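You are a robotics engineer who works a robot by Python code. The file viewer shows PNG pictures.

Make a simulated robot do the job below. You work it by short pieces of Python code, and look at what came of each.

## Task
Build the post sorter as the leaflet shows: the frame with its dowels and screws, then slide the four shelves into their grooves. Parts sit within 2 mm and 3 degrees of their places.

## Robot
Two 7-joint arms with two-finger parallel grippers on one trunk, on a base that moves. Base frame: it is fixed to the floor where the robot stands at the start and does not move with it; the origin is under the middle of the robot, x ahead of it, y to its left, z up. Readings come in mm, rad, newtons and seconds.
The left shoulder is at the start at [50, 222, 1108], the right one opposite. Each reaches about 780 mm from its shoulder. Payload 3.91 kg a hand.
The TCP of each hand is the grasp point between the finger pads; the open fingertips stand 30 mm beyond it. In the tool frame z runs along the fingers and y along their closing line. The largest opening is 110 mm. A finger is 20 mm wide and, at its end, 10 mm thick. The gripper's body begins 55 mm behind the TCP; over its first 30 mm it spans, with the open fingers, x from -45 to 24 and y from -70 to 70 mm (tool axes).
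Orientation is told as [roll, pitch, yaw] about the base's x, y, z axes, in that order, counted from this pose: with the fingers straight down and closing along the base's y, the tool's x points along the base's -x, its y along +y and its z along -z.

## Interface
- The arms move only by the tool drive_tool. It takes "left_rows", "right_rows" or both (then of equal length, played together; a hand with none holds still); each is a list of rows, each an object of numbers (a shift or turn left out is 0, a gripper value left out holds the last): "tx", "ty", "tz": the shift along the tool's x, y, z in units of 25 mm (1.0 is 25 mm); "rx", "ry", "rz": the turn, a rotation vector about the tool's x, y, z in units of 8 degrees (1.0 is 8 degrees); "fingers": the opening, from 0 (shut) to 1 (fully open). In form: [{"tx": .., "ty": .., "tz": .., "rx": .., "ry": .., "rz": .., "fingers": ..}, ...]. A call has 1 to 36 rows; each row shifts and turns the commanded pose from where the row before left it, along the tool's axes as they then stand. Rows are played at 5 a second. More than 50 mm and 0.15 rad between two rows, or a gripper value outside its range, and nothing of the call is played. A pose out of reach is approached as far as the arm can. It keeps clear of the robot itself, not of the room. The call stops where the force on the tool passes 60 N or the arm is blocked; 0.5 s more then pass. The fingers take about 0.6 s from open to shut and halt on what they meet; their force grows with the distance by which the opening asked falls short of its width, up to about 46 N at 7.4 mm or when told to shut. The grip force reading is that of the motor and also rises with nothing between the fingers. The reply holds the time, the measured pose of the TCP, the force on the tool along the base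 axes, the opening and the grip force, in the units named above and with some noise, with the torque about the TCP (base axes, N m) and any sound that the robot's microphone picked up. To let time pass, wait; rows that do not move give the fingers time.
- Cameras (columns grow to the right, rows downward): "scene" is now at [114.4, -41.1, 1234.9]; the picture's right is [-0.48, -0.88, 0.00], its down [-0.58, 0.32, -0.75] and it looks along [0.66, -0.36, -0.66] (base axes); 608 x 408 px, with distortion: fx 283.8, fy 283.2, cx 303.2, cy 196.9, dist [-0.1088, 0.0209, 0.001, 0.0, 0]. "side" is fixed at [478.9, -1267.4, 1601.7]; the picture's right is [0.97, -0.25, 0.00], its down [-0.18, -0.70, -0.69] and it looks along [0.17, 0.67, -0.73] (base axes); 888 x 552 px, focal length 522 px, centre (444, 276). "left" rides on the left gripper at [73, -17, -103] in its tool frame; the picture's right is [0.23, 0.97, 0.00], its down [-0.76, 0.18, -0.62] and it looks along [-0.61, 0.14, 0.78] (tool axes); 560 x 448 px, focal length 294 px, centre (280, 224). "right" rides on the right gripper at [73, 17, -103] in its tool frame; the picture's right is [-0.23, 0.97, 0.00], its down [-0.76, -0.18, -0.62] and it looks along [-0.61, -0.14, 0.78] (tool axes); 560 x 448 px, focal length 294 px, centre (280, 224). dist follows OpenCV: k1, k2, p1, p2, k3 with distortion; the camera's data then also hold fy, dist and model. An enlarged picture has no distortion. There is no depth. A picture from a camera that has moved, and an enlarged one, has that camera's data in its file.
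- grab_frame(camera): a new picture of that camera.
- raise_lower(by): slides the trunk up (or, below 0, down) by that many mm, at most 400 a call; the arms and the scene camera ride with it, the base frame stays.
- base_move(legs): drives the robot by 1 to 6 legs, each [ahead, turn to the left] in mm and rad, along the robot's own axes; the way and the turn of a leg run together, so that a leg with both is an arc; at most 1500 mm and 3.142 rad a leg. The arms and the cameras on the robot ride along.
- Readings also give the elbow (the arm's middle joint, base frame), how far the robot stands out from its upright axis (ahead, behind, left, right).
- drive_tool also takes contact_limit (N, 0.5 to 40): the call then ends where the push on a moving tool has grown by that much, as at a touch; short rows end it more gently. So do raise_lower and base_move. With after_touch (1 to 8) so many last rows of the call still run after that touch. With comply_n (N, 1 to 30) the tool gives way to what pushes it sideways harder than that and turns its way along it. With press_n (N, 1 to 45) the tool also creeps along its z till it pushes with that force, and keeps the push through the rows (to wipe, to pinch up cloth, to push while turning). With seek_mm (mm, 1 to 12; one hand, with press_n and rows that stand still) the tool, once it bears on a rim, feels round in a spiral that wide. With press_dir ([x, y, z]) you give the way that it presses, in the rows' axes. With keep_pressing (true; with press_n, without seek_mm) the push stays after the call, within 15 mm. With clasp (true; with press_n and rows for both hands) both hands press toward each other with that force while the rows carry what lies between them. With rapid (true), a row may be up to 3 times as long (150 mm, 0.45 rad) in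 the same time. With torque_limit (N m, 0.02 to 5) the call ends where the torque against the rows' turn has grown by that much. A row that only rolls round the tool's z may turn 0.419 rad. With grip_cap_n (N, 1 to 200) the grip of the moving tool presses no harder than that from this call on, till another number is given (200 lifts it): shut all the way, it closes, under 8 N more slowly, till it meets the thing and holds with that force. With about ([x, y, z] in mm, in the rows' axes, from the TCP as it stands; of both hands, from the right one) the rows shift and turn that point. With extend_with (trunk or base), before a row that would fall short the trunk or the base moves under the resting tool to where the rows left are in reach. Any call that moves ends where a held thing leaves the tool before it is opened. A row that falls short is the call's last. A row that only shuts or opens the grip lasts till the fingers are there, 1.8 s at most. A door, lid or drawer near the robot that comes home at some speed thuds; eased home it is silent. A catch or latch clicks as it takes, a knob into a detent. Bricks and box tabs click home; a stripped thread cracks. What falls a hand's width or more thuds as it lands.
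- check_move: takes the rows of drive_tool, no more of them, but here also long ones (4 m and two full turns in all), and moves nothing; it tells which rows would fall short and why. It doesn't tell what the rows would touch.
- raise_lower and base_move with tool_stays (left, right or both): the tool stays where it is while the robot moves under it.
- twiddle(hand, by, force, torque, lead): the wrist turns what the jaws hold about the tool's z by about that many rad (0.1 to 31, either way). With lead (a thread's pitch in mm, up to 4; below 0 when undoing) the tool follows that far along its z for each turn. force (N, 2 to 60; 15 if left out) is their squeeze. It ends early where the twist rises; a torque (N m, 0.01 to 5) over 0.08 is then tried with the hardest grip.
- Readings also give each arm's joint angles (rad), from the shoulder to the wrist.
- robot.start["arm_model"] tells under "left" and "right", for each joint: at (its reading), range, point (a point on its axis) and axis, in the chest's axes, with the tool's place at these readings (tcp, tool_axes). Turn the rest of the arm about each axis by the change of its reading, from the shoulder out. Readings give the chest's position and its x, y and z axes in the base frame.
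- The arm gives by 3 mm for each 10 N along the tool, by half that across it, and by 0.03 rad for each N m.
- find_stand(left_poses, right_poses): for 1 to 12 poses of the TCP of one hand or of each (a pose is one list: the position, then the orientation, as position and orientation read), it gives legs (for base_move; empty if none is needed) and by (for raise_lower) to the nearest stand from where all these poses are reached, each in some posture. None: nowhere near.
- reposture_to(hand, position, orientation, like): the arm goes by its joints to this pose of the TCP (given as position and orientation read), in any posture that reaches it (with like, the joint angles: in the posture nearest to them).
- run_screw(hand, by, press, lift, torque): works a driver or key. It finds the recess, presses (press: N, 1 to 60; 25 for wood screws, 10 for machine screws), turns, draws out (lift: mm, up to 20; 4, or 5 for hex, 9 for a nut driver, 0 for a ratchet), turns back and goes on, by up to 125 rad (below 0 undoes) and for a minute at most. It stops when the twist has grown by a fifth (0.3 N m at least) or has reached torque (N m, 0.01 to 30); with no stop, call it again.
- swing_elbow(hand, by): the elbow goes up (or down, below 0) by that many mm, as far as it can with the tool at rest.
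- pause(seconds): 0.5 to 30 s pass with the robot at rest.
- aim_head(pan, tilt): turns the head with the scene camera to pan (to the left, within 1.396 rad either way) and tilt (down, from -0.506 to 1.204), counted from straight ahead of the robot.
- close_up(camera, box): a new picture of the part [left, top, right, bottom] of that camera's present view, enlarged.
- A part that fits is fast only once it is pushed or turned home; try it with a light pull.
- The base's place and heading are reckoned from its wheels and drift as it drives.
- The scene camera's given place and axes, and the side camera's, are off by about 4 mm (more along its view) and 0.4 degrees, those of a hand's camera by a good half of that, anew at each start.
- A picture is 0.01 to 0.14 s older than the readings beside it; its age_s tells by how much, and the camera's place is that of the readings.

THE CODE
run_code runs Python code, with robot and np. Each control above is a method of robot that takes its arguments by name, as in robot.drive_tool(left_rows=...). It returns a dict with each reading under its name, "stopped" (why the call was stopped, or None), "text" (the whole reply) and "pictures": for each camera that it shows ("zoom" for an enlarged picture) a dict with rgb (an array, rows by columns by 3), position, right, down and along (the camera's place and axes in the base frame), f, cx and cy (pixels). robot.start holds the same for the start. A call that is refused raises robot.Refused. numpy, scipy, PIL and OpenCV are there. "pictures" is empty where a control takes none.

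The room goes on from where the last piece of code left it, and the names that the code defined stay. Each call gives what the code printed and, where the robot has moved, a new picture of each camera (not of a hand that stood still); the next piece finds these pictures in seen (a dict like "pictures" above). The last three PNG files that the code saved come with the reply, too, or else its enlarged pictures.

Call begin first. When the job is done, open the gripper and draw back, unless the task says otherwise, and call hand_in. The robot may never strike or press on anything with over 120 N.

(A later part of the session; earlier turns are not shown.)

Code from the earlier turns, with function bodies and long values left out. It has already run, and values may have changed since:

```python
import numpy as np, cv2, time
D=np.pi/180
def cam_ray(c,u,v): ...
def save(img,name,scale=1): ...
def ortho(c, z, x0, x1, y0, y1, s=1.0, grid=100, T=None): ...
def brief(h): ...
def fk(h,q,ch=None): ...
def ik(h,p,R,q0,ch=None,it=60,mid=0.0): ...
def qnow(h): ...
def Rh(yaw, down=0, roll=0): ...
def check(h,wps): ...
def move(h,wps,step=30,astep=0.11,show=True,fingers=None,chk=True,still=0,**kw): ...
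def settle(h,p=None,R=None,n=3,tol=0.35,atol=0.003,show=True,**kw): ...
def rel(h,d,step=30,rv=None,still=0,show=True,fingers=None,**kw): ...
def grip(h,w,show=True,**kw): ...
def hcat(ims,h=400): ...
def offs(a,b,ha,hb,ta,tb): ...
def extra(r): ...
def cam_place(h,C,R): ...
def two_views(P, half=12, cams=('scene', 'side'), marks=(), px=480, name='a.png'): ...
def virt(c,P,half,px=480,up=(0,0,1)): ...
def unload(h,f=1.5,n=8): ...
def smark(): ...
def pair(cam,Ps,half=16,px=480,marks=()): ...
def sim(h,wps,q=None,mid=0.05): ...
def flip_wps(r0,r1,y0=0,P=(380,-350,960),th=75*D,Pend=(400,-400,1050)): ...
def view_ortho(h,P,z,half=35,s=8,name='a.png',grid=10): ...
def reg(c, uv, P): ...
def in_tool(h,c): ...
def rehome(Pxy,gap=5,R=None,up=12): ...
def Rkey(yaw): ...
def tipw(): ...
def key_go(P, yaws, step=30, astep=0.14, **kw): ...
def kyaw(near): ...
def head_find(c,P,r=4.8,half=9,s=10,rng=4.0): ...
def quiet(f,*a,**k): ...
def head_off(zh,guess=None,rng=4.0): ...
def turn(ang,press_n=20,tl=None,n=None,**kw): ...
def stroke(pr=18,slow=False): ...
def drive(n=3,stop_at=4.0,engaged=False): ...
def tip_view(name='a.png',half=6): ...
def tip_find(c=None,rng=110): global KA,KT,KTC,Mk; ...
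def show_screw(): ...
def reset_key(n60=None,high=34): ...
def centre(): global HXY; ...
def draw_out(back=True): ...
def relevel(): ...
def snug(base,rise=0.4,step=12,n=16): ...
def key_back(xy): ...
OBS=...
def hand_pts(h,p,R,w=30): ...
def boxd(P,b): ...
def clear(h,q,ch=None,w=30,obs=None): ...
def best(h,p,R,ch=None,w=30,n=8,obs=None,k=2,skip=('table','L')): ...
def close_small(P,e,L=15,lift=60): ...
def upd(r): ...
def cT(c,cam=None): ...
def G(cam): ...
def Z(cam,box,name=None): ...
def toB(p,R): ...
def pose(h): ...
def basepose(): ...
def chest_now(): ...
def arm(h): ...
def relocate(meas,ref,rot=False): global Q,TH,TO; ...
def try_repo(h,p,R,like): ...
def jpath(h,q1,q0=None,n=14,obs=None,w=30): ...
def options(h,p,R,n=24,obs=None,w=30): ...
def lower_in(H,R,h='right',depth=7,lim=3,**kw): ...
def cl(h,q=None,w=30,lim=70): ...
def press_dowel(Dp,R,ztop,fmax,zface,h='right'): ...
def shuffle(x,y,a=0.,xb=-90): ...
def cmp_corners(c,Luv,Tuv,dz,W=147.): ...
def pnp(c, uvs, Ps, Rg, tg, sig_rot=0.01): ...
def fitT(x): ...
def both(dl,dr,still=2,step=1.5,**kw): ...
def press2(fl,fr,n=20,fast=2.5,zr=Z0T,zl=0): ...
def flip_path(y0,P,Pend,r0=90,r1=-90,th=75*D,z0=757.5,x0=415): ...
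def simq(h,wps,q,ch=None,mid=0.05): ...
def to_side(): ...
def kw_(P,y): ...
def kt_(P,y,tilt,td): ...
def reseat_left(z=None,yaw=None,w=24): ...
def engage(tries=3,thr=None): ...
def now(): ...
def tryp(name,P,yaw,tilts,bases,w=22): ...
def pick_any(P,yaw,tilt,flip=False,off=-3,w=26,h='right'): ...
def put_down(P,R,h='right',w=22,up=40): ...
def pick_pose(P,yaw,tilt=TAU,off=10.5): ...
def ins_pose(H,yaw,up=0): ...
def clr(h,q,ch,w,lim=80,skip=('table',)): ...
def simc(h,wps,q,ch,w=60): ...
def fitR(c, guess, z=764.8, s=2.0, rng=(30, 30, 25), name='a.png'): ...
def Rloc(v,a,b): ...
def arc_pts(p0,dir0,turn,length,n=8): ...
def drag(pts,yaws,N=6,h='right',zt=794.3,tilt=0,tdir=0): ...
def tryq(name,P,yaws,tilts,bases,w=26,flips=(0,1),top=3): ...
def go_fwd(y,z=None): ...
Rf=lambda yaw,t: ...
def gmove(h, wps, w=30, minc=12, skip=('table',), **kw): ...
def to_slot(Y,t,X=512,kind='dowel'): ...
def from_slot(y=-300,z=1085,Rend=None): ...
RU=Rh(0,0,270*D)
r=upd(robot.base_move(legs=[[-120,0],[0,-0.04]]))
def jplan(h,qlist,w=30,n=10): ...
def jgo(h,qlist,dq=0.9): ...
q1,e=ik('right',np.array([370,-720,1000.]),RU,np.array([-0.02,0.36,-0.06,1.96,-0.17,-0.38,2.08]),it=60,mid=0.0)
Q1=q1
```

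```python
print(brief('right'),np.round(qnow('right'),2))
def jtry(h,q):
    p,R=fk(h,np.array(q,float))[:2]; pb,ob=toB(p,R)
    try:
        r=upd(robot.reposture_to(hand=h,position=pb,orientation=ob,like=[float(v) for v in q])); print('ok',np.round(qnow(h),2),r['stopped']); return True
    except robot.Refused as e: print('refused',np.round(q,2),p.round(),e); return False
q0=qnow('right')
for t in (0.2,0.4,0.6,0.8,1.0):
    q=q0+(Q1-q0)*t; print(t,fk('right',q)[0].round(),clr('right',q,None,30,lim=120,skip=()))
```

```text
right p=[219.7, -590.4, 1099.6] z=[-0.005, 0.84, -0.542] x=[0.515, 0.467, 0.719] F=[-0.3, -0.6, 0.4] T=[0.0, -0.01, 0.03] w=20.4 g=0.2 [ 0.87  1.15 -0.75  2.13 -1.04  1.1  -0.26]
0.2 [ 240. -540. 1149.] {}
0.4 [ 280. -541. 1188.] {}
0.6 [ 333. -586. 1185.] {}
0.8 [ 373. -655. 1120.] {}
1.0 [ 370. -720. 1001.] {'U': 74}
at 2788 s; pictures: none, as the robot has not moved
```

```python
for t in (0.2,0.4,0.6,0.8,1.0):
    if not jtry('right',q0+(Q1-q0)*t): break
print(brief('right'),np.round(qnow('right'),2))
```

```text
ok [ 0.87  1.09 -0.86  2.11 -0.67  0.7   0.05] None
ok [ 0.66  0.97 -0.72  2.09 -0.24  0.41  0.28] None
ok [-1.14  2.24  0.64  2.08 -1.4  -1.16  2.65] None
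ok [ 1.88  0.87 -2.56  2.06 -0.98 -1.36 -3.01] None
ok [ 0.75  1.12 -1.36  2.04  2.37  1.01  0.37] None
right p=[367.7, -720.5, 998.9] z=[1.0, -0.001, 0.002] x=[0.001, 1.0, 0.004] F=[-0.2, -0.0, -1.0] T=[-0.0, 0.01, -0.01] w=20.4 g=0.0 [ 0.75  1.12 -1.36  2.04  2.37  1.01  0.37]
at 2806 s; pictures: scene, right, side
```

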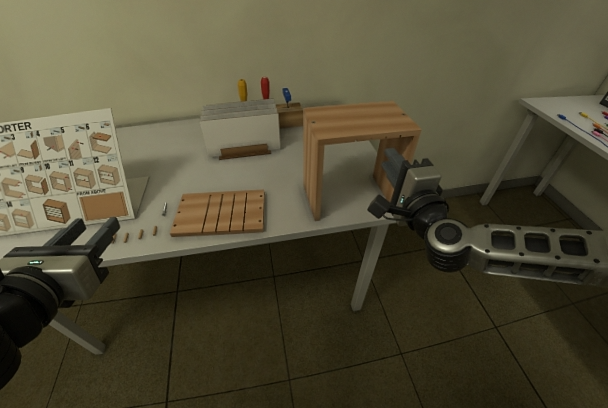

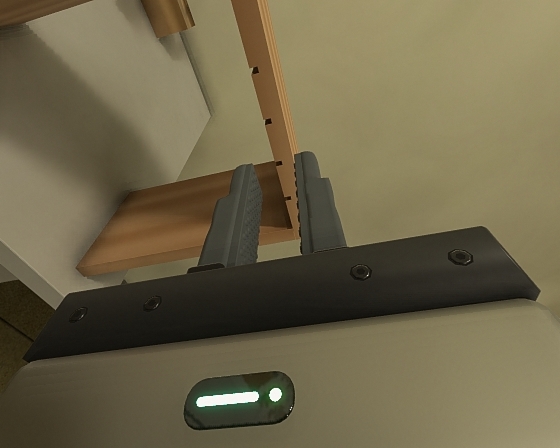

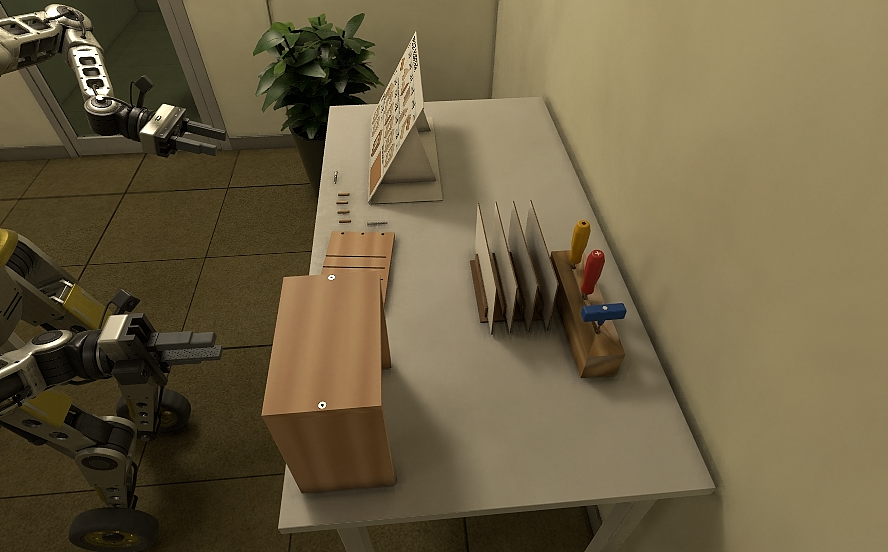

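```python
move('right',[([330,-720,1000],Rh(0,0,225*D)),([330,-720,1000],Rh(0,0,180*D))],astep=0.14); q0=qnow('right'); print(q0.round(2))
def jrows(h,qlist,q0=None,dq=0.25):
    q0=qnow(h) if q0 is None else q0; w=[]; worst={}
    for q1 in qlist:
        q1=np.array(q1,float); n=max(1,int(np.ceil(np.abs(q1-q0).max()/dq)))
        for i in range(1,n+1):
            q=q0+(q1-q0)*i/n; w.append(tuple(fk(h,q)[:2]))
            for k,v in clr(h,q,None,30,lim=150,skip=()).items(): worst[k]=min(worst.get(k,999),v)
        q0=q1
    ps=np.array([p for p,R in w]); print(len(w),'box',ps.min(0).round(),ps.max(0).round(),worst); return w
s=q0[4]+q0[6]; A=list(q0[:4])
W=jrows('right',[A+[q0[4],-0.6,q0[6]],A+[0.8,-0.8,s-0.8],A+[q0[4]-np.pi,-q0[5],q0[6]+np.pi]])
print(check('right',W)['text'])
```

```text
right p=[330.4, -719.5, 1000.3] z=[1.0, -0.001, -0.001] x=[-0.001, -0.005, -1.0] F=[-0.5, -0.1, 0.2] T=[-0.02, -0.0, 0.06] w=20.4 g=0.0
[ 0.87  1.19 -1.59  2.17  2.33  1.14 -1.15]
21 box [ 106. -726.  826.] [ 331. -547. 1000.] {'U': 113}
every row is in reach
at 2809 s; pictures: scene, right, side
```

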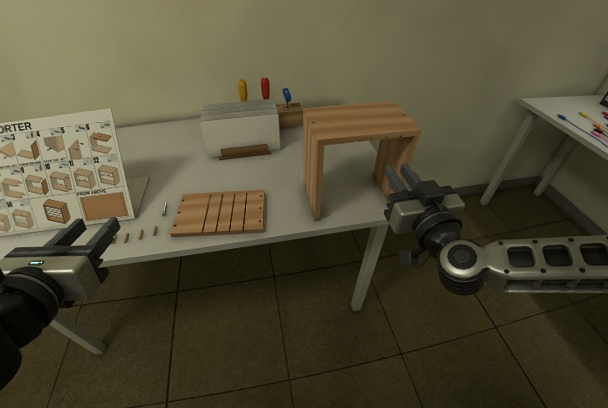

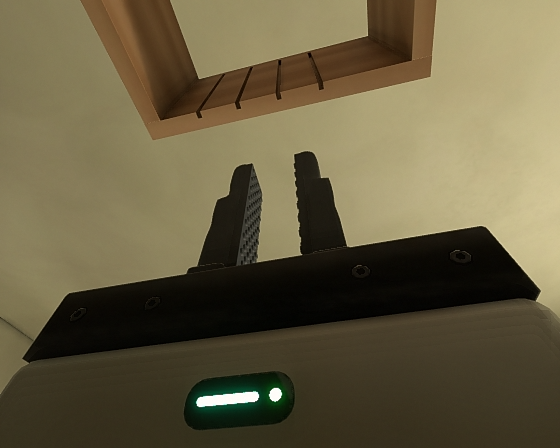

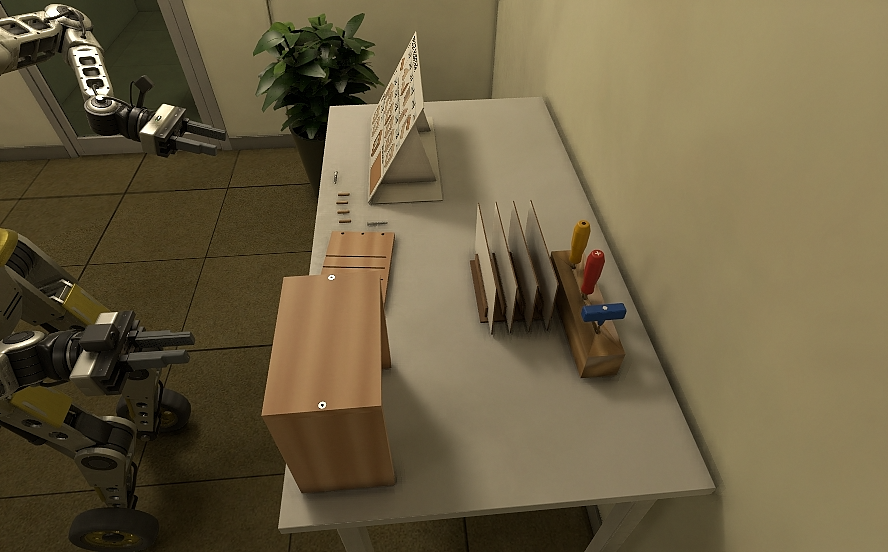

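```python
for i in range(0,len(W),7):
    r=move('right',W[i:i+7],astep=0.13,show=False); print(np.round(qnow('right'),2),extra(r))
print(brief('right'))
```

```text
[ 0.73  1.19 -1.41  2.17  2.25 -0.65 -1.08] []
[ 0.87  1.2  -1.58  2.16  0.82 -0.8   0.36] []
[ 0.56  1.18 -1.23  2.17 -0.83 -1.04  1.9 ] []
right p=[331.6, -719.4, 1002.4] z=[1.0, -0.0, 0.004] x=[0.004, -0.006, -1.0] F=[0.6, 0.1, -0.5] T=[-0.01, -0.06, -0.02] w=20.4 g=0.2
at 2820 s; pictures: scene, right, side
```

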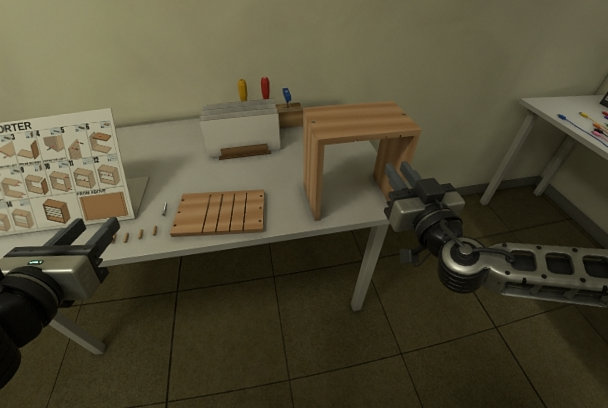

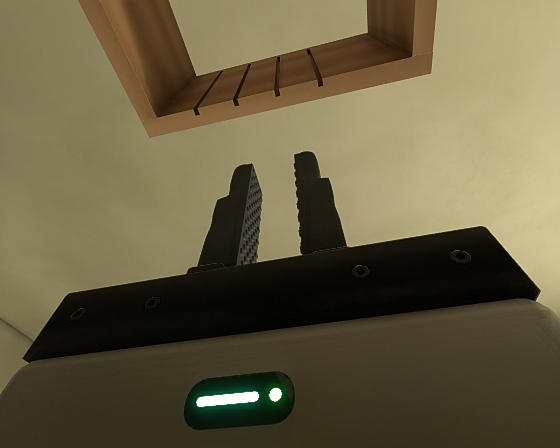

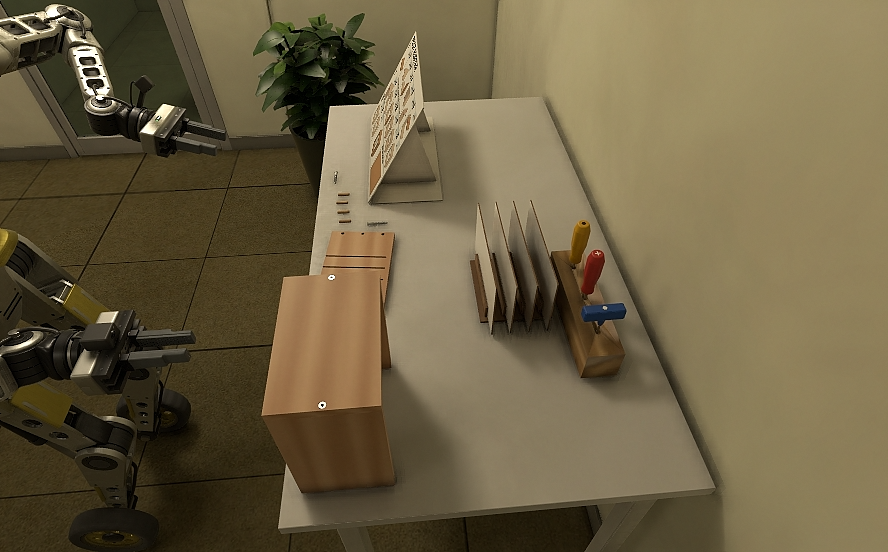

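```python
r=upd(robot.swing_elbow(hand='right',by=-120)); print(extra(r),np.round(qnow('right'),2))
move('right',[([335,-720,996],Rh(0,0,225*D)),([335,-720,996],RU)],astep=0.12,fingers=50/110); print(np.round(qnow('right'),2))
r=upd(robot.base_move(legs=[[85,0]])); print(r['stopped'],np.round(basepose(),3),brief('right'),np.round(qnow('right'),2))
YU=-719
def unflip(y0,xg=503,xe=415):
    w=[([xg,y0,996],RU),([xg,y0,1060],RU),([500,y0,1060],Rh(0,37*D,270*D)),([500,y0,1000],Rh(0,75*D,270*D))]
    for k in (1,2,3,4): w.append(([500,y0,995],Rh(0,75*D,(270-45*k)*D)))
    w+=[([(xe+500)/2,y0,925],Rh(0,37*D,90*D)),([xe,y0,818],Rh(0,0,90*D)),([xe,y0,757.5],Rh(0,0,90*D))]
    return w
print(check('right',unflip(YU))['text'])
```

```text
[] [-0.14  0.73 -0.3   2.17 -0.72 -0.61  1.31]
right p=[335.8, -720.5, 997.1] z=[1.0, 0.003, -0.002] x=[-0.003, 1.0, 0.005] F=[0.4, -0.9, -0.3] T=[0.01, 0.0, -0.03] w=50.4 g=0.0
[-0.21  0.3  -0.01  2.15 -0.18 -0.39  2.03]
None [ -60.51 -457.99   -0.  ] right p=[419.1, -720.2, 996.6] z=[1.0, 0.001, -0.002] x=[-0.001, 1.0, 0.005] F=[0.3, -0.4, 0.4] T=[-0.0, 0.01, -0.01] w=50.4 g=0.0 [-0.21  0.3  -0.01  2.15 -0.18 -0.39  2.03]
every row is in reach
at 2826 s; pictures: scene, right, left, side
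```

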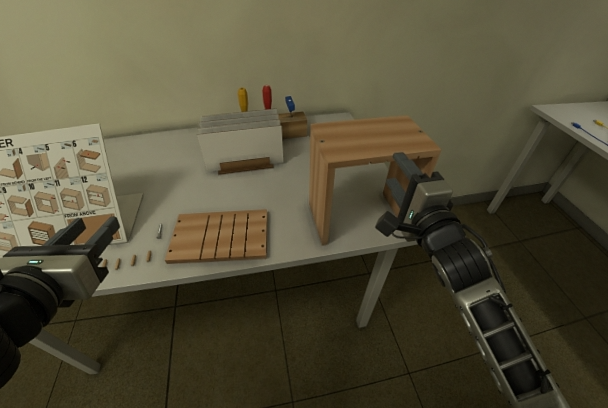

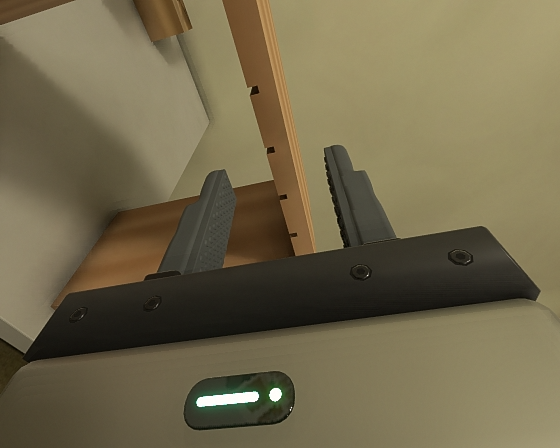

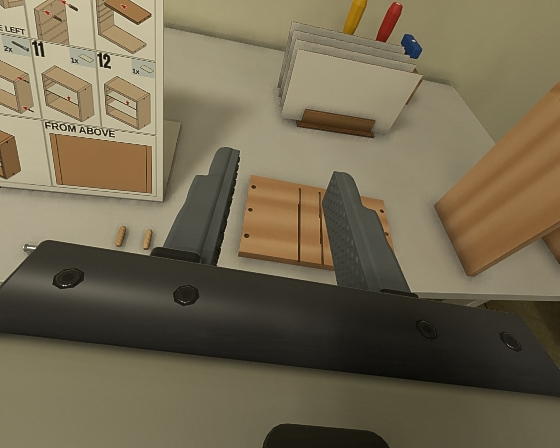

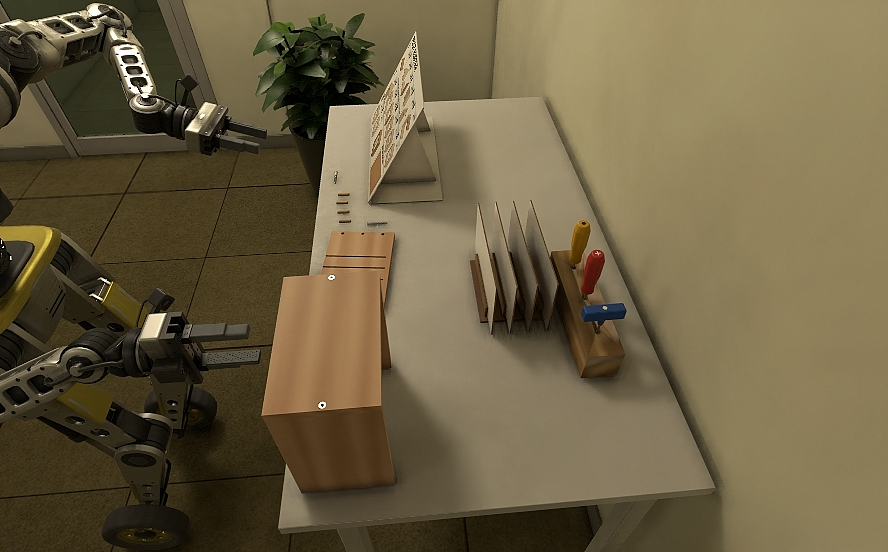

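```python
c=Z('scene',[290,100,470,260]); save(ortho(c,750,420,560,-900,-570,3,20),'a.png'); save(ortho(c,1003.3,440,660,-880,-580,3,20),'b.png')
c=G('right'); 
for u,v in ((250,88),(266,149),(279,195),(289,233)):
    o,d=cam_ray(c,u,v); t=(478-o[0])/d[0]; print((o+t*d).round(1))
```

```text
[ 478.  -679.3  990.6]
[ 478.  -713.7  989.9]
[ 478.  -746.8  989.8]
[ 478.  -780.4  989.2]
at 2826 s; pictures: a.png, b.png
```

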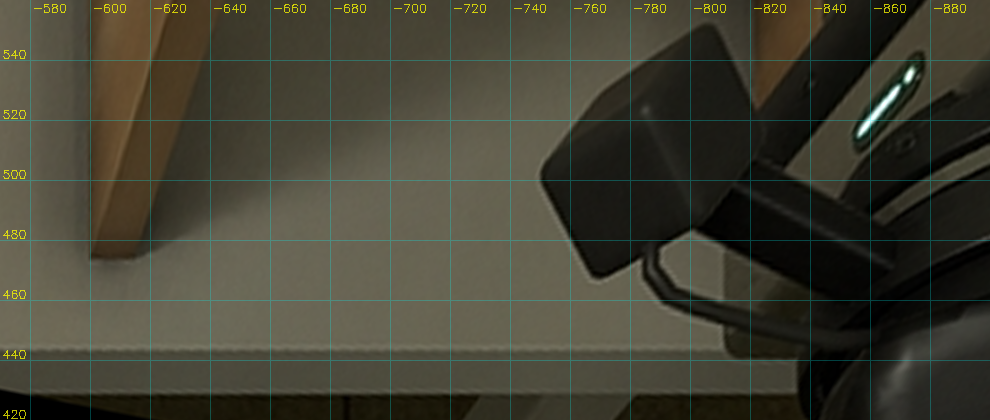

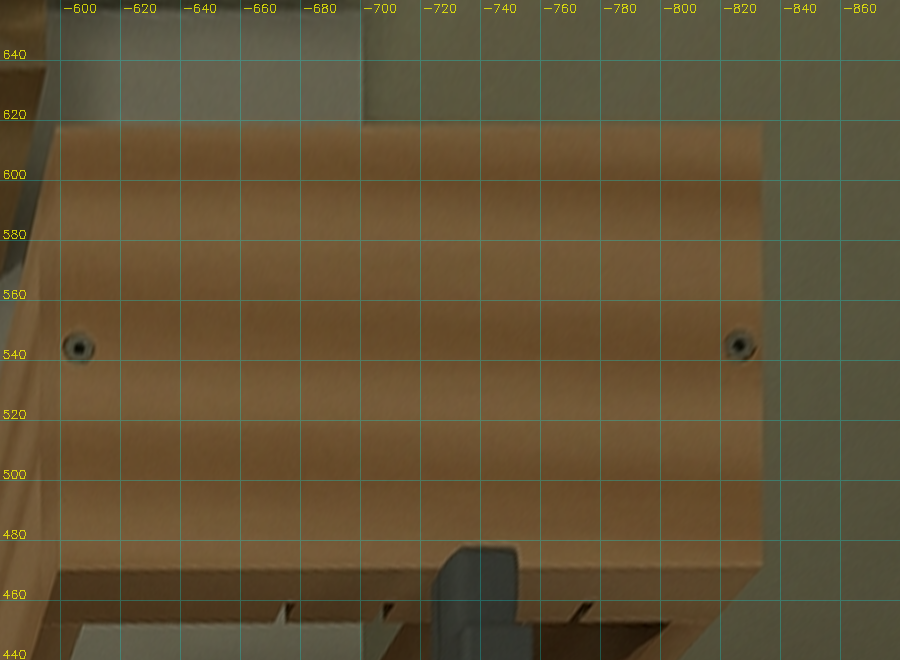

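```python
YU=-716
move('right',[([440,YU,996],RU),([480,YU,996],RU)],step=10,show=False)
settle('right',[494,YU,996],RU,n=2,tol=1.0,atol=0.008)
grip('right',0)
r=rel('right',[0,0,12],step=2,still=2); r=rel('right',[0,0,50],step=8,still=2)
```

```text
settled 1 err [ 1.32  0.26 -1.1 ] 0.0045
right p=[492.6, -716.2, 996.9] z=[1.0, 0.003, 0.0] x=[-0.003, 1.0, -0.003] F=[0.0, -0.7, 0.4] T=[0.03, -0.04, 0.03] w=15.0 g=46.1
right p=[491.4, -716.5, 1008.4] z=[1.0, -0.001, -0.005] x=[0.001, 1.0, -0.003] F=[-0.3, 0.5, -10.6] T=[-0.0, 0.66, -0.02] w=15.0 g=46.5
right p=[492.2, -715.6, 1058.5] z=[1.0, -0.001, -0.003] x=[0.001, 1.0, -0.003] F=[0.6, 0.3, -11.4] T=[-0.02, 0.62, 0.0] w=15.0 g=45.8
at 2835 s; pictures: scene, right, side
```

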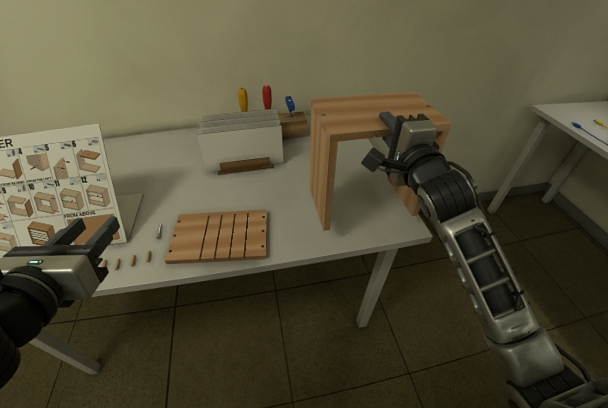

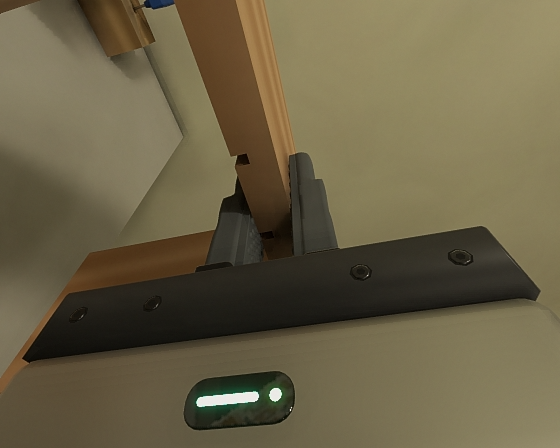

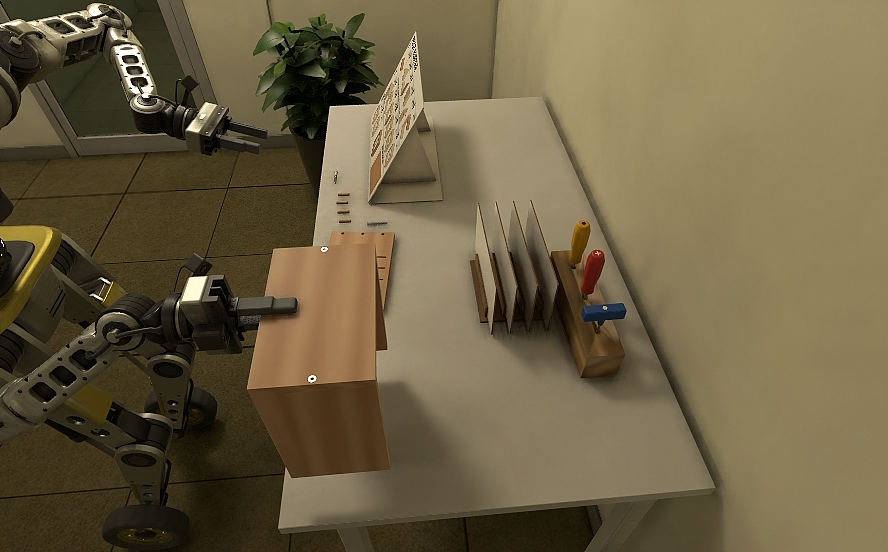

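```python
p,R=pose('right')
def Upts(p,R,legdir=-1):
    P=[]
    for dx in (-15,58,132):
        for dy in (-118,118):
            for dz in np.linspace(-7,246,5): P.append([p[0]+dx,p[1]+dy,p[2]+legdir*dz])
    return (np.array(P)-p)@R
UP=Upts(p,R)
def segd(P,a,b):
    t=np.clip((P-a)@(b-a)/((b-a)@(b-a)),0,1); return np.linalg.norm(P-a-np.outer(t,b-a),axis=1).min()
def heldclr(h,PT,q=None):
    q=qnow(h) if q is None else q; p,R,pts,_=fk(h,q); P=PT@R.T+p
    out={'upper':round(segd(P,pts[1],pts[3])-65),'fore':round(segd(P,pts[3],pts[5])-58)}
    for k,b in OBS.items():
        if k=='U': continue
        d=round(min(boxd(x,b) for x in P))
        if d<100: out[k]=d
    return out
w=unflip(YU)
q=qnow('right')
for pp,RR in w[2:]:
    e,mg,qs=simq('right',[(np.array(pp,float),RR)],q); q=qs[-1]; print(np.round(pp),q,e,heldclr('right',UP,q))
for pp,RR in (([497,YU,1060],Rh(0,19*D,270*D)),([500,YU,1060],Rh(0,37*D,270*D)),([500,YU,1035],Rh(0,56*D,270*D))):
    move('right',[(pp,RR)],step=10,astep=0.05,show=False); c_=heldclr('right',UP); print(brief('right'),np.round(qnow('right'),2),c_)
    if min(c_.values())<20: break
```

```text
[ 500 -716 1060] [ 0.56  0.47 -0.21  1.97  0.35 -1.49  1.93] 0.0 {'upper': 155, 'fore': 150, 'table': 32}
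[ 500 -716 1000] [ 1.05  0.66 -0.79  1.48  0.95 -1.71  2.1 ] 0.0 {'upper': 83, 'fore': 90, 'table': 96}
[ 500 -716  995] [ 1.23  0.76 -1.13  1.48  1.15 -1.54  1.41] 0.0 {'upper': 138, 'fore': 142, 'table': 90}
[ 500 -716  995] [ 1.34  0.79 -1.29  1.48  1.24 -1.46  0.66] 0.0 {'upper': 180, 'fore': 134, 'table': 91}
[ 500 -716  995] [ 1.41  0.8  -1.4   1.48  1.29 -1.41 -0.11] 0.0 {'upper': 216, 'fore': 135, 'table': 94}
[ 500 -716  995] [ 1.46  0.81 -1.47  1.48  1.33 -1.38 -0.89] 0.0 {'upper': 262, 'fore': 150, 'rack': 64}
[ 458. -716.  925.] [ 1.01  1.08 -1.47  1.99  0.22 -0.93 -0.18] 0.0 {'upper': 312, 'fore': 153, 'table': 88}
[ 415 -716  818] [ 0.44  0.84 -1.41  1.54 -1.26 -1.09  0.77] 0.0 {'upper': 253, 'fore': 153, 'table': 62}
[ 415. -716.  758.] [ 0.4   0.68 -1.43  1.23 -1.38 -1.1   0.95] 0.0 {'upper': 246, 'fore': 153, 'table': -4}
right p=[497.0, -717.0, 1060.0] z=[0.947, -0.0, -0.32] x=[-0.001, 1.0, -0.003] F=[0.1, 0.8, -11.0] T=[0.02, 0.36, -0.01] w=15.0 g=45.8 [ 0.33  0.47 -0.16  2.07  0.16 -1.08  1.97] {'upper': 265, 'fore': 153, 'table': 34}
right p=[501.7, -716.7, 1060.4] z=[0.8, 0.005, -0.6] x=[-0.003, 1.0, 0.005] F=[0.1, 1.0, -12.1] T=[0.02, -0.01, -0.02] w=15.0 g=45.6 [ 0.56  0.47 -0.2   1.97  0.35 -1.48  1.92] {'upper': 157, 'fore': 151, 'table': 33}
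right p=[498.2, -715.3, 1035.4] z=[0.561, -0.001, -0.828] x=[0.002, 1.0, 0.0] F=[0.2, -0.3, -10.7] T=[0.05, -0.41, 0.01] w=15.0 g=46.1 [ 0.71  0.44 -0.26  1.78  0.46 -1.76  1.9 ] {'upper': 80, 'fore': 87, 'table': 78}
at 2841 s; pictures: scene, right, side
```

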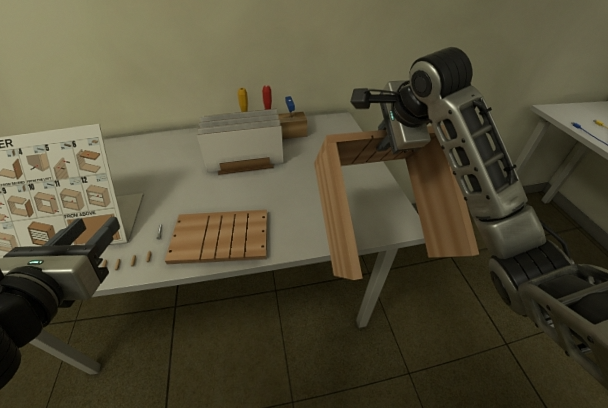

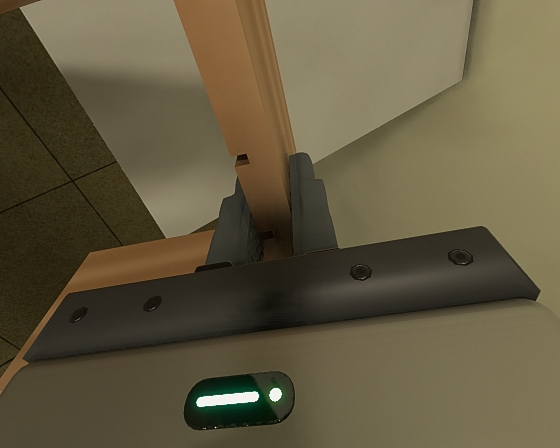

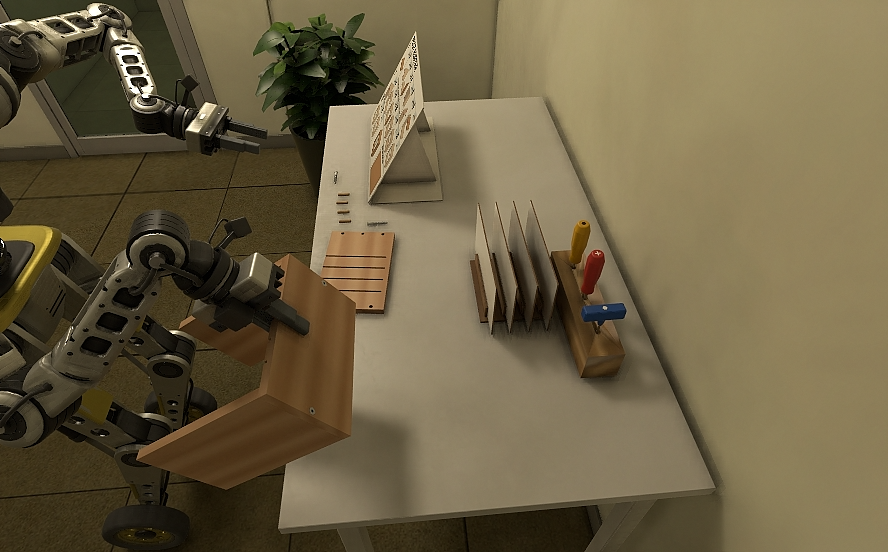

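```python
YE=-700
seqU=[([500,YU,1000],Rh(0,75*D,270*D))]+[([500,YU,995],Rh(0,75*D,(270-45*k)*D)) for k in (1,2,3,4)]+[([470,-708,945],Rh(0,50*D,90*D)),([440,YE,890],Rh(0,25*D,90*D)),([408,YE,830],Rh(0,0,90*D))]
for pp,RR in seqU:
    r=move('right',[(pp,RR)],step=10,astep=0.05,show=False); c_=heldclr('right',UP); print(brief('right')[-75:],np.round(qnow('right'),2),c_)
    if min(c_.values())<20 or r['stopped']: break
```

```text
02, 1.0, -0.006] F=[-0.1, 0.6, -11.1] T=[-0.04, -0.73, -0.01] w=15.0 g=46.3 [ 0.84  0.38 -0.32  1.48  0.52 -1.94  1.84] {'upper': 40, 'fore': 47, 'table': 94}
1, 0.712, -0.171] F=[0.2, -0.3, -11.1] T=[0.67, -0.52, -0.03] w=15.0 g=45.5 [ 0.9   0.49 -0.48  1.47  0.7  -1.86  1.18] {'upper': 43, 'fore': 50, 'table': 93}
65, 0.002, -0.262] F=[0.4, -0.3, -11.3] T=[0.97, 0.19, -0.02] w=15.0 g=46.1 [ 0.95  0.58 -0.63  1.5   0.82 -1.79  0.48] {'upper': 123, 'fore': 92, 'table': 93}
83, -0.708, -0.179] F=[0.9, 0.3, -12.3] T=[0.65, 0.82, -0.01] w=15.0 g=46.6 [ 1.02  0.65 -0.76  1.49  0.93 -1.72 -0.26] {'upper': 161, 'fore': 106, 'table': 95}
002, -1.0, -0.002] F=[0.6, -0.3, -11.6] T=[-0.01, 1.1, -0.02] w=15.1 g=46.1 [ 1.08  0.7  -0.87  1.48  1.   -1.66 -1.01] {'upper': 229, 'fore': 140, 'rack': 64}
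13, -1.0, -0.002] F=[-0.1, -0.5, -10.8] T=[-0.07, 1.15, 0.01] w=15.1 g=45.5 [ 0.74  0.9  -0.87  1.91  0.62 -1.23 -0.73] {'upper': 281, 'fore': 153, 'table': 90}
-0.002, -1.0, 0.005] F=[0.1, -0.5, -11.1] T=[0.0, 1.01, 0.06] w=15.1 g=45.9 [ 0.32  0.9  -0.88  1.95 -0.3  -0.86 -0.22] {'upper': 323, 'fore': 153, 'table': 75}
003, -1.0, -0.006] F=[-0.3, 1.1, -11.1] T=[0.01, 0.69, -0.01] w=15.0 g=45.8 [ 0.02  0.68 -0.79  1.61 -1.51 -0.79  0.62] {'upper': 316, 'fore': 153, 'table': 74}
at 2867 s; pictures: scene, right, side
```

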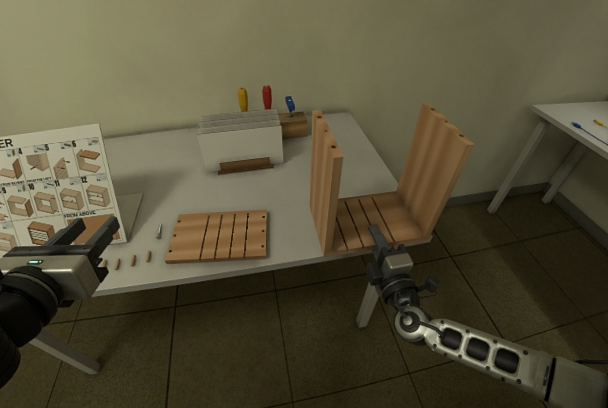

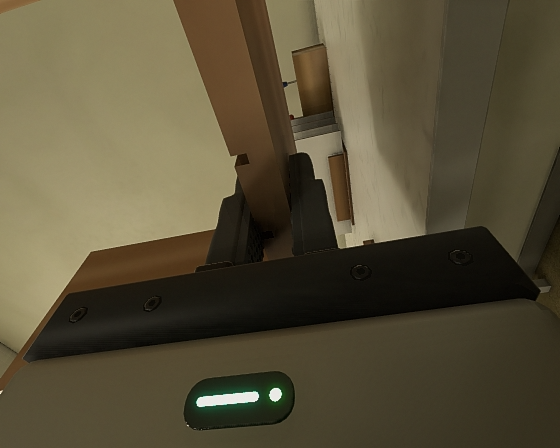

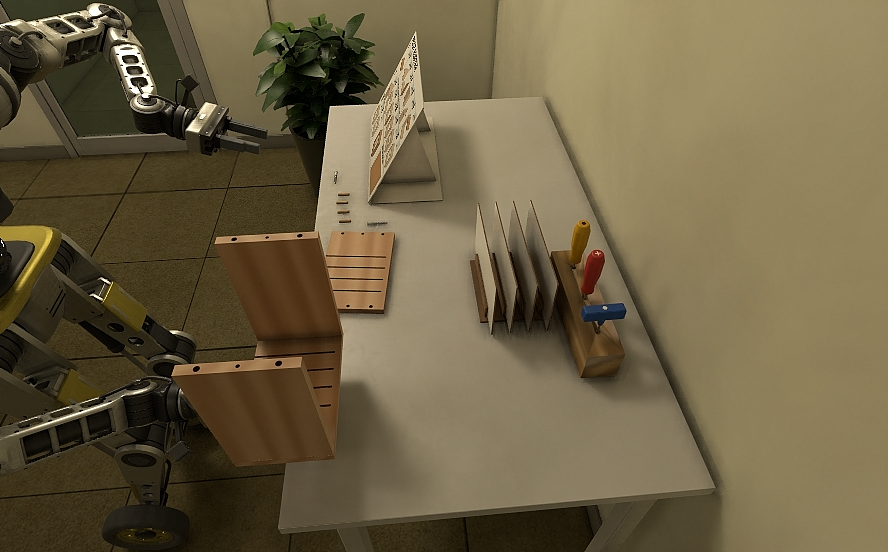

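```python
RG_=Rh(0,0,90*D)
move('right',[([410,YE,785],RG_)],step=8)
c=G('right'); save(ortho(c,750,420,500,-830,-640,5,10),'a.png')
```

```text
right p=[408.5, -701.1, 784.6] z=[1.0, 0.003, 0.001] x=[0.003, -1.0, 0.004] F=[0.4, -0.2, -11.7] T=[-0.02, 0.66, 0.0] w=15.0 g=46.4
at 2870 s; pictures: scene, right, side, a.png
```

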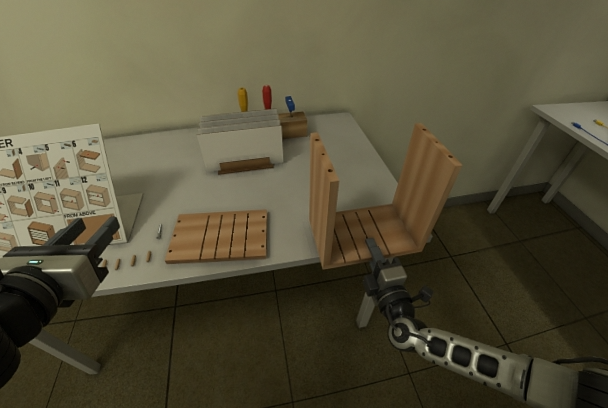

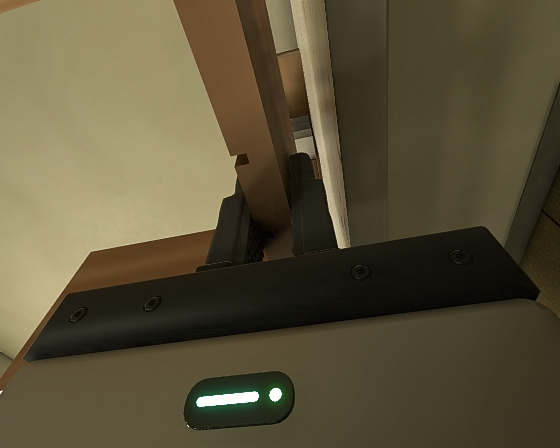

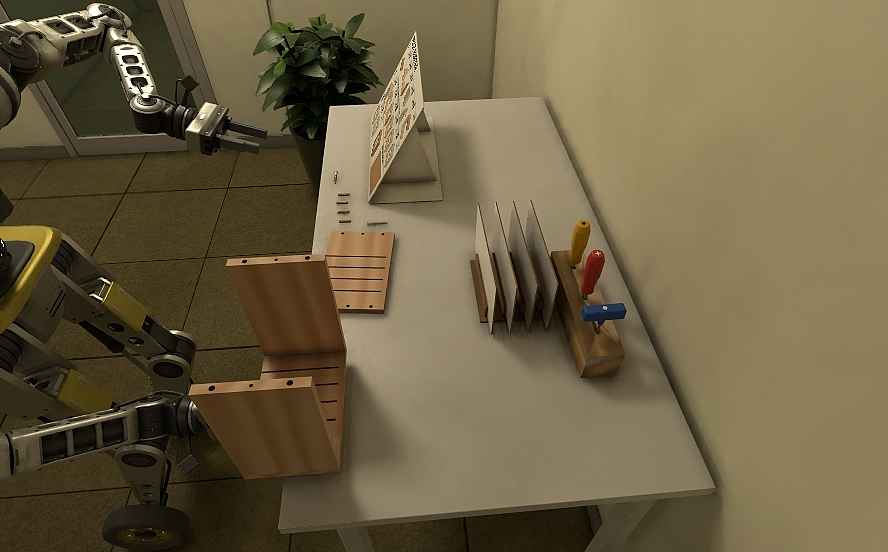

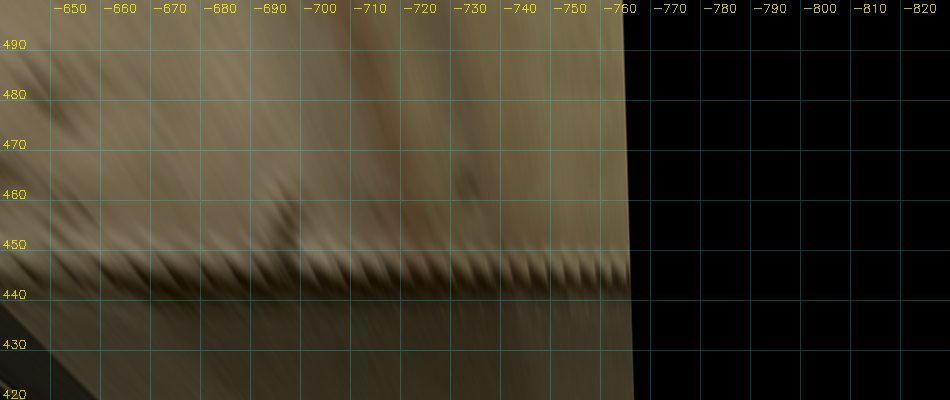

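```python
settle('right',[411.5,YE,766],RG_,n=2,tol=1.0,atol=0.006)
r=rel('right',[0,0,-14],step=1.0,contact_limit=8)
r=upd(robot.pause(seconds=1)); print(brief('right'))
```

```text
settled 1 err [ 0.58 -0.81  1.2 ] 0.0066
STOP stopped in row 14 (right hand): the force on the tool changed by as much as was asked; the commanded pose now lies on the row's line, as far along as the tool got
right p=[410.7, -699.4, 758.5] z=[1.0, 0.003, 0.014] x=[0.003, -1.0, 0.002] F=[2.0, 0.3, -4.9] T=[0.07, 0.38, -0.02] w=15.0 g=45.8
right p=[410.7, -699.4, 758.5] z=[1.0, 0.003, 0.014] x=[0.003, -1.0, 0.002] F=[2.4, -0.4, -2.0] T=[0.03, 0.3, -0.01] w=15.0 g=46.1
at 2875 s; pictures: scene, right, side
```

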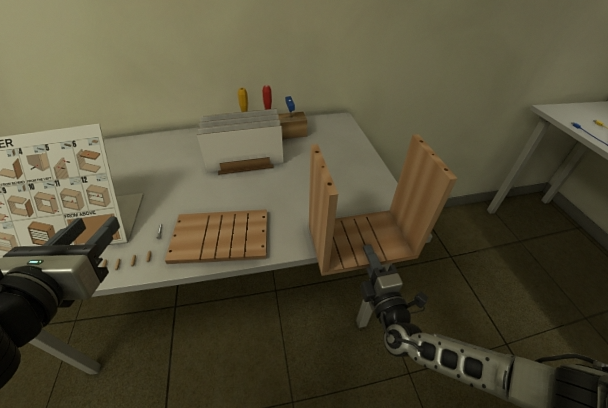

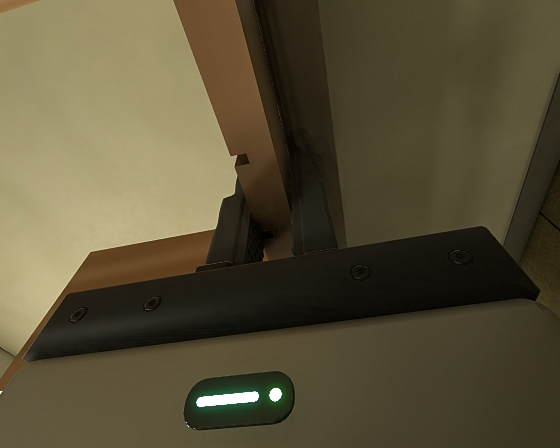

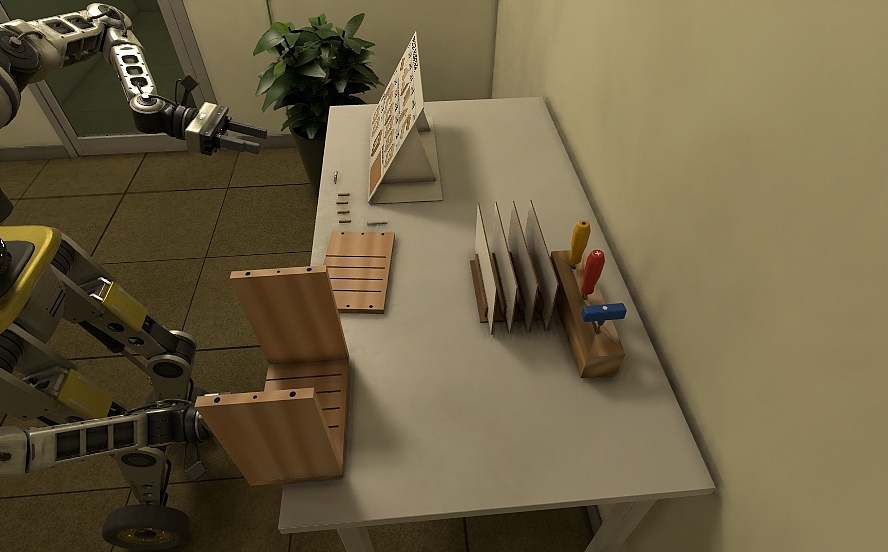

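```python
p,R=pose('right'); move('right',[([p[0],p[1],757.8],Rh(0,0.004,90*D))],step=0.5,astep=0.004,still=2)
r=upd(robot.drive_tool(right_rows=[dict(fingers=float(x/110)) for x in (8,11,14,17,21,26,32,32)])); print(brief('right'))
rel('right',[-62,0,0],step=8)
move('right',[([345,YE,763],Rh(0,0,45*D)),([345,YE,763],Rh(0,0,0))],fingers=0.9,astep=0.12); print(np.round(qnow('right'),2))
r=rel('right',[30,0,0],step=3,contact_limit=2.5)
```

```text
right p=[408.7, -699.2, 757.5] z=[1.0, -0.002, 0.001] x=[-0.002, -1.0, 0.001] F=[1.1, -1.2, 0.5] T=[0.03, 0.18, 0.1] w=15.0 g=45.9
right p=[409.6, -698.8, 756.5] z=[1.0, -0.002, -0.014] x=[-0.002, -1.0, -0.006] F=[0.1, -0.5, -0.7] T=[-0.03, 0.04, 0.0] w=31.5 g=0.1
right p=[349.7, -698.9, 753.4] z=[1.0, -0.002, -0.014] x=[-0.002, -1.0, -0.005] F=[0.7, 1.0, 0.7] T=[0.0, -0.01, 0.03] w=31.5 g=0.1
right p=[345.1, -700.2, 763.8] z=[1.0, -0.001, -0.003] x=[0.003, 0.007, 1.0] F=[0.6, 0.2, 0.2] T=[0.03, -0.0, 0.01] w=98.8 g=0.0
[-0.12  0.61 -0.8   1.44 -1.79 -0.9  -0.73]
STOP stopped in row 8 (right hand): the force on the tool changed by as much as was asked; the commanded pose now lies on the row's line, as far along as the tool got
right p=[364.1, -699.3, 764.3] z=[1.0, -0.003, -0.002] x=[0.002, 0.002, 1.0] F=[0.7, -0.2, 1.1] T=[-0.0, 0.02, -0.04] w=98.8 g=0.1
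at 2887 s; pictures: scene, right, side
```

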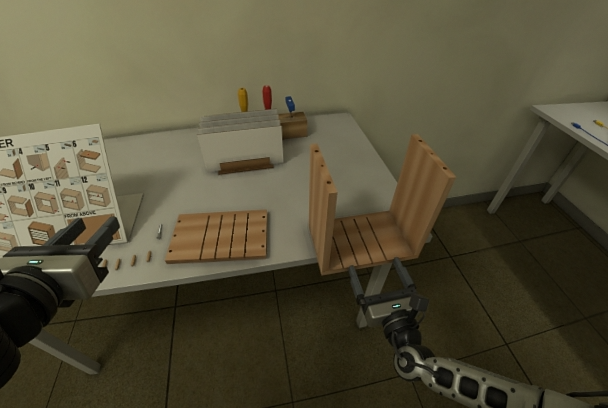

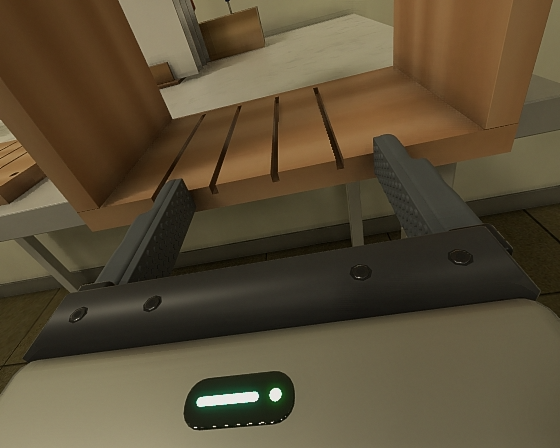

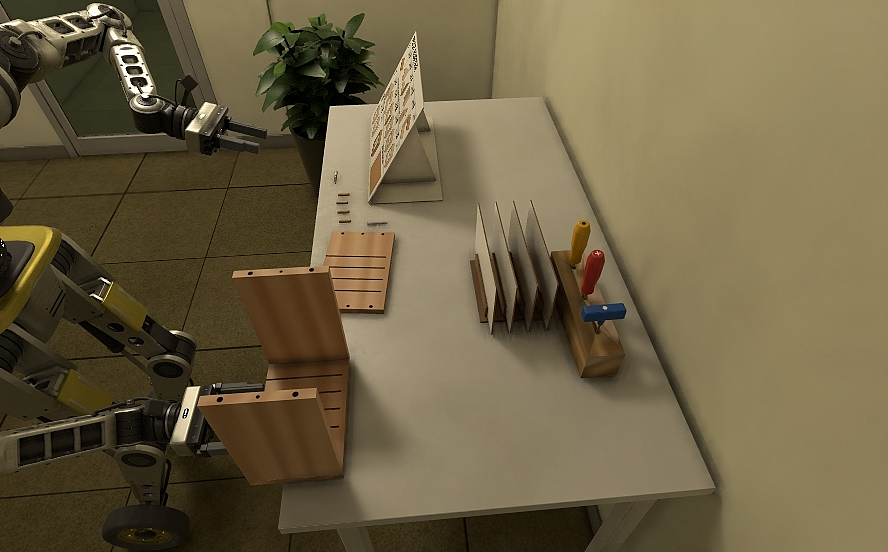

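```python
r=move('right',[([450,YE,763.5],Rh(0,0,0))],step=4,contact_limit=14)
rel('right',[-60,0,5],step=12)
OBS['U']=([476,-822,750],[630,-578,1004])
c=G('scene'); save(ortho(c,1003.2,440,660,-860,-540,3,20),'a.png')
vR=fitR(c,(552,-352,-97),rng=(15,15,6),name='b.png')
```

```text
right p=[449.7, -700.0, 765.0] z=[1.0, 0.002, -0.002] x=[0.002, 0.004, 1.0] F=[-1.2, -0.6, 0.3] T=[0.02, 0.0, 0.0] w=98.8 g=0.1
right p=[388.3, -700.4, 769.9] z=[1.0, 0.004, -0.002] x=[0.002, 0.003, 1.0] F=[0.8, -0.6, 0.6] T=[-0.02, 0.01, 0.01] w=98.8 g=0.0
R [ 550.6 -353.3  -96.8] corners [[610.0, -479.0], [464.0, -462.0], [492.0, -227.0], [638.0, -245.0]]
at 2893 s; pictures: scene, right, side, a.png, b.png
```

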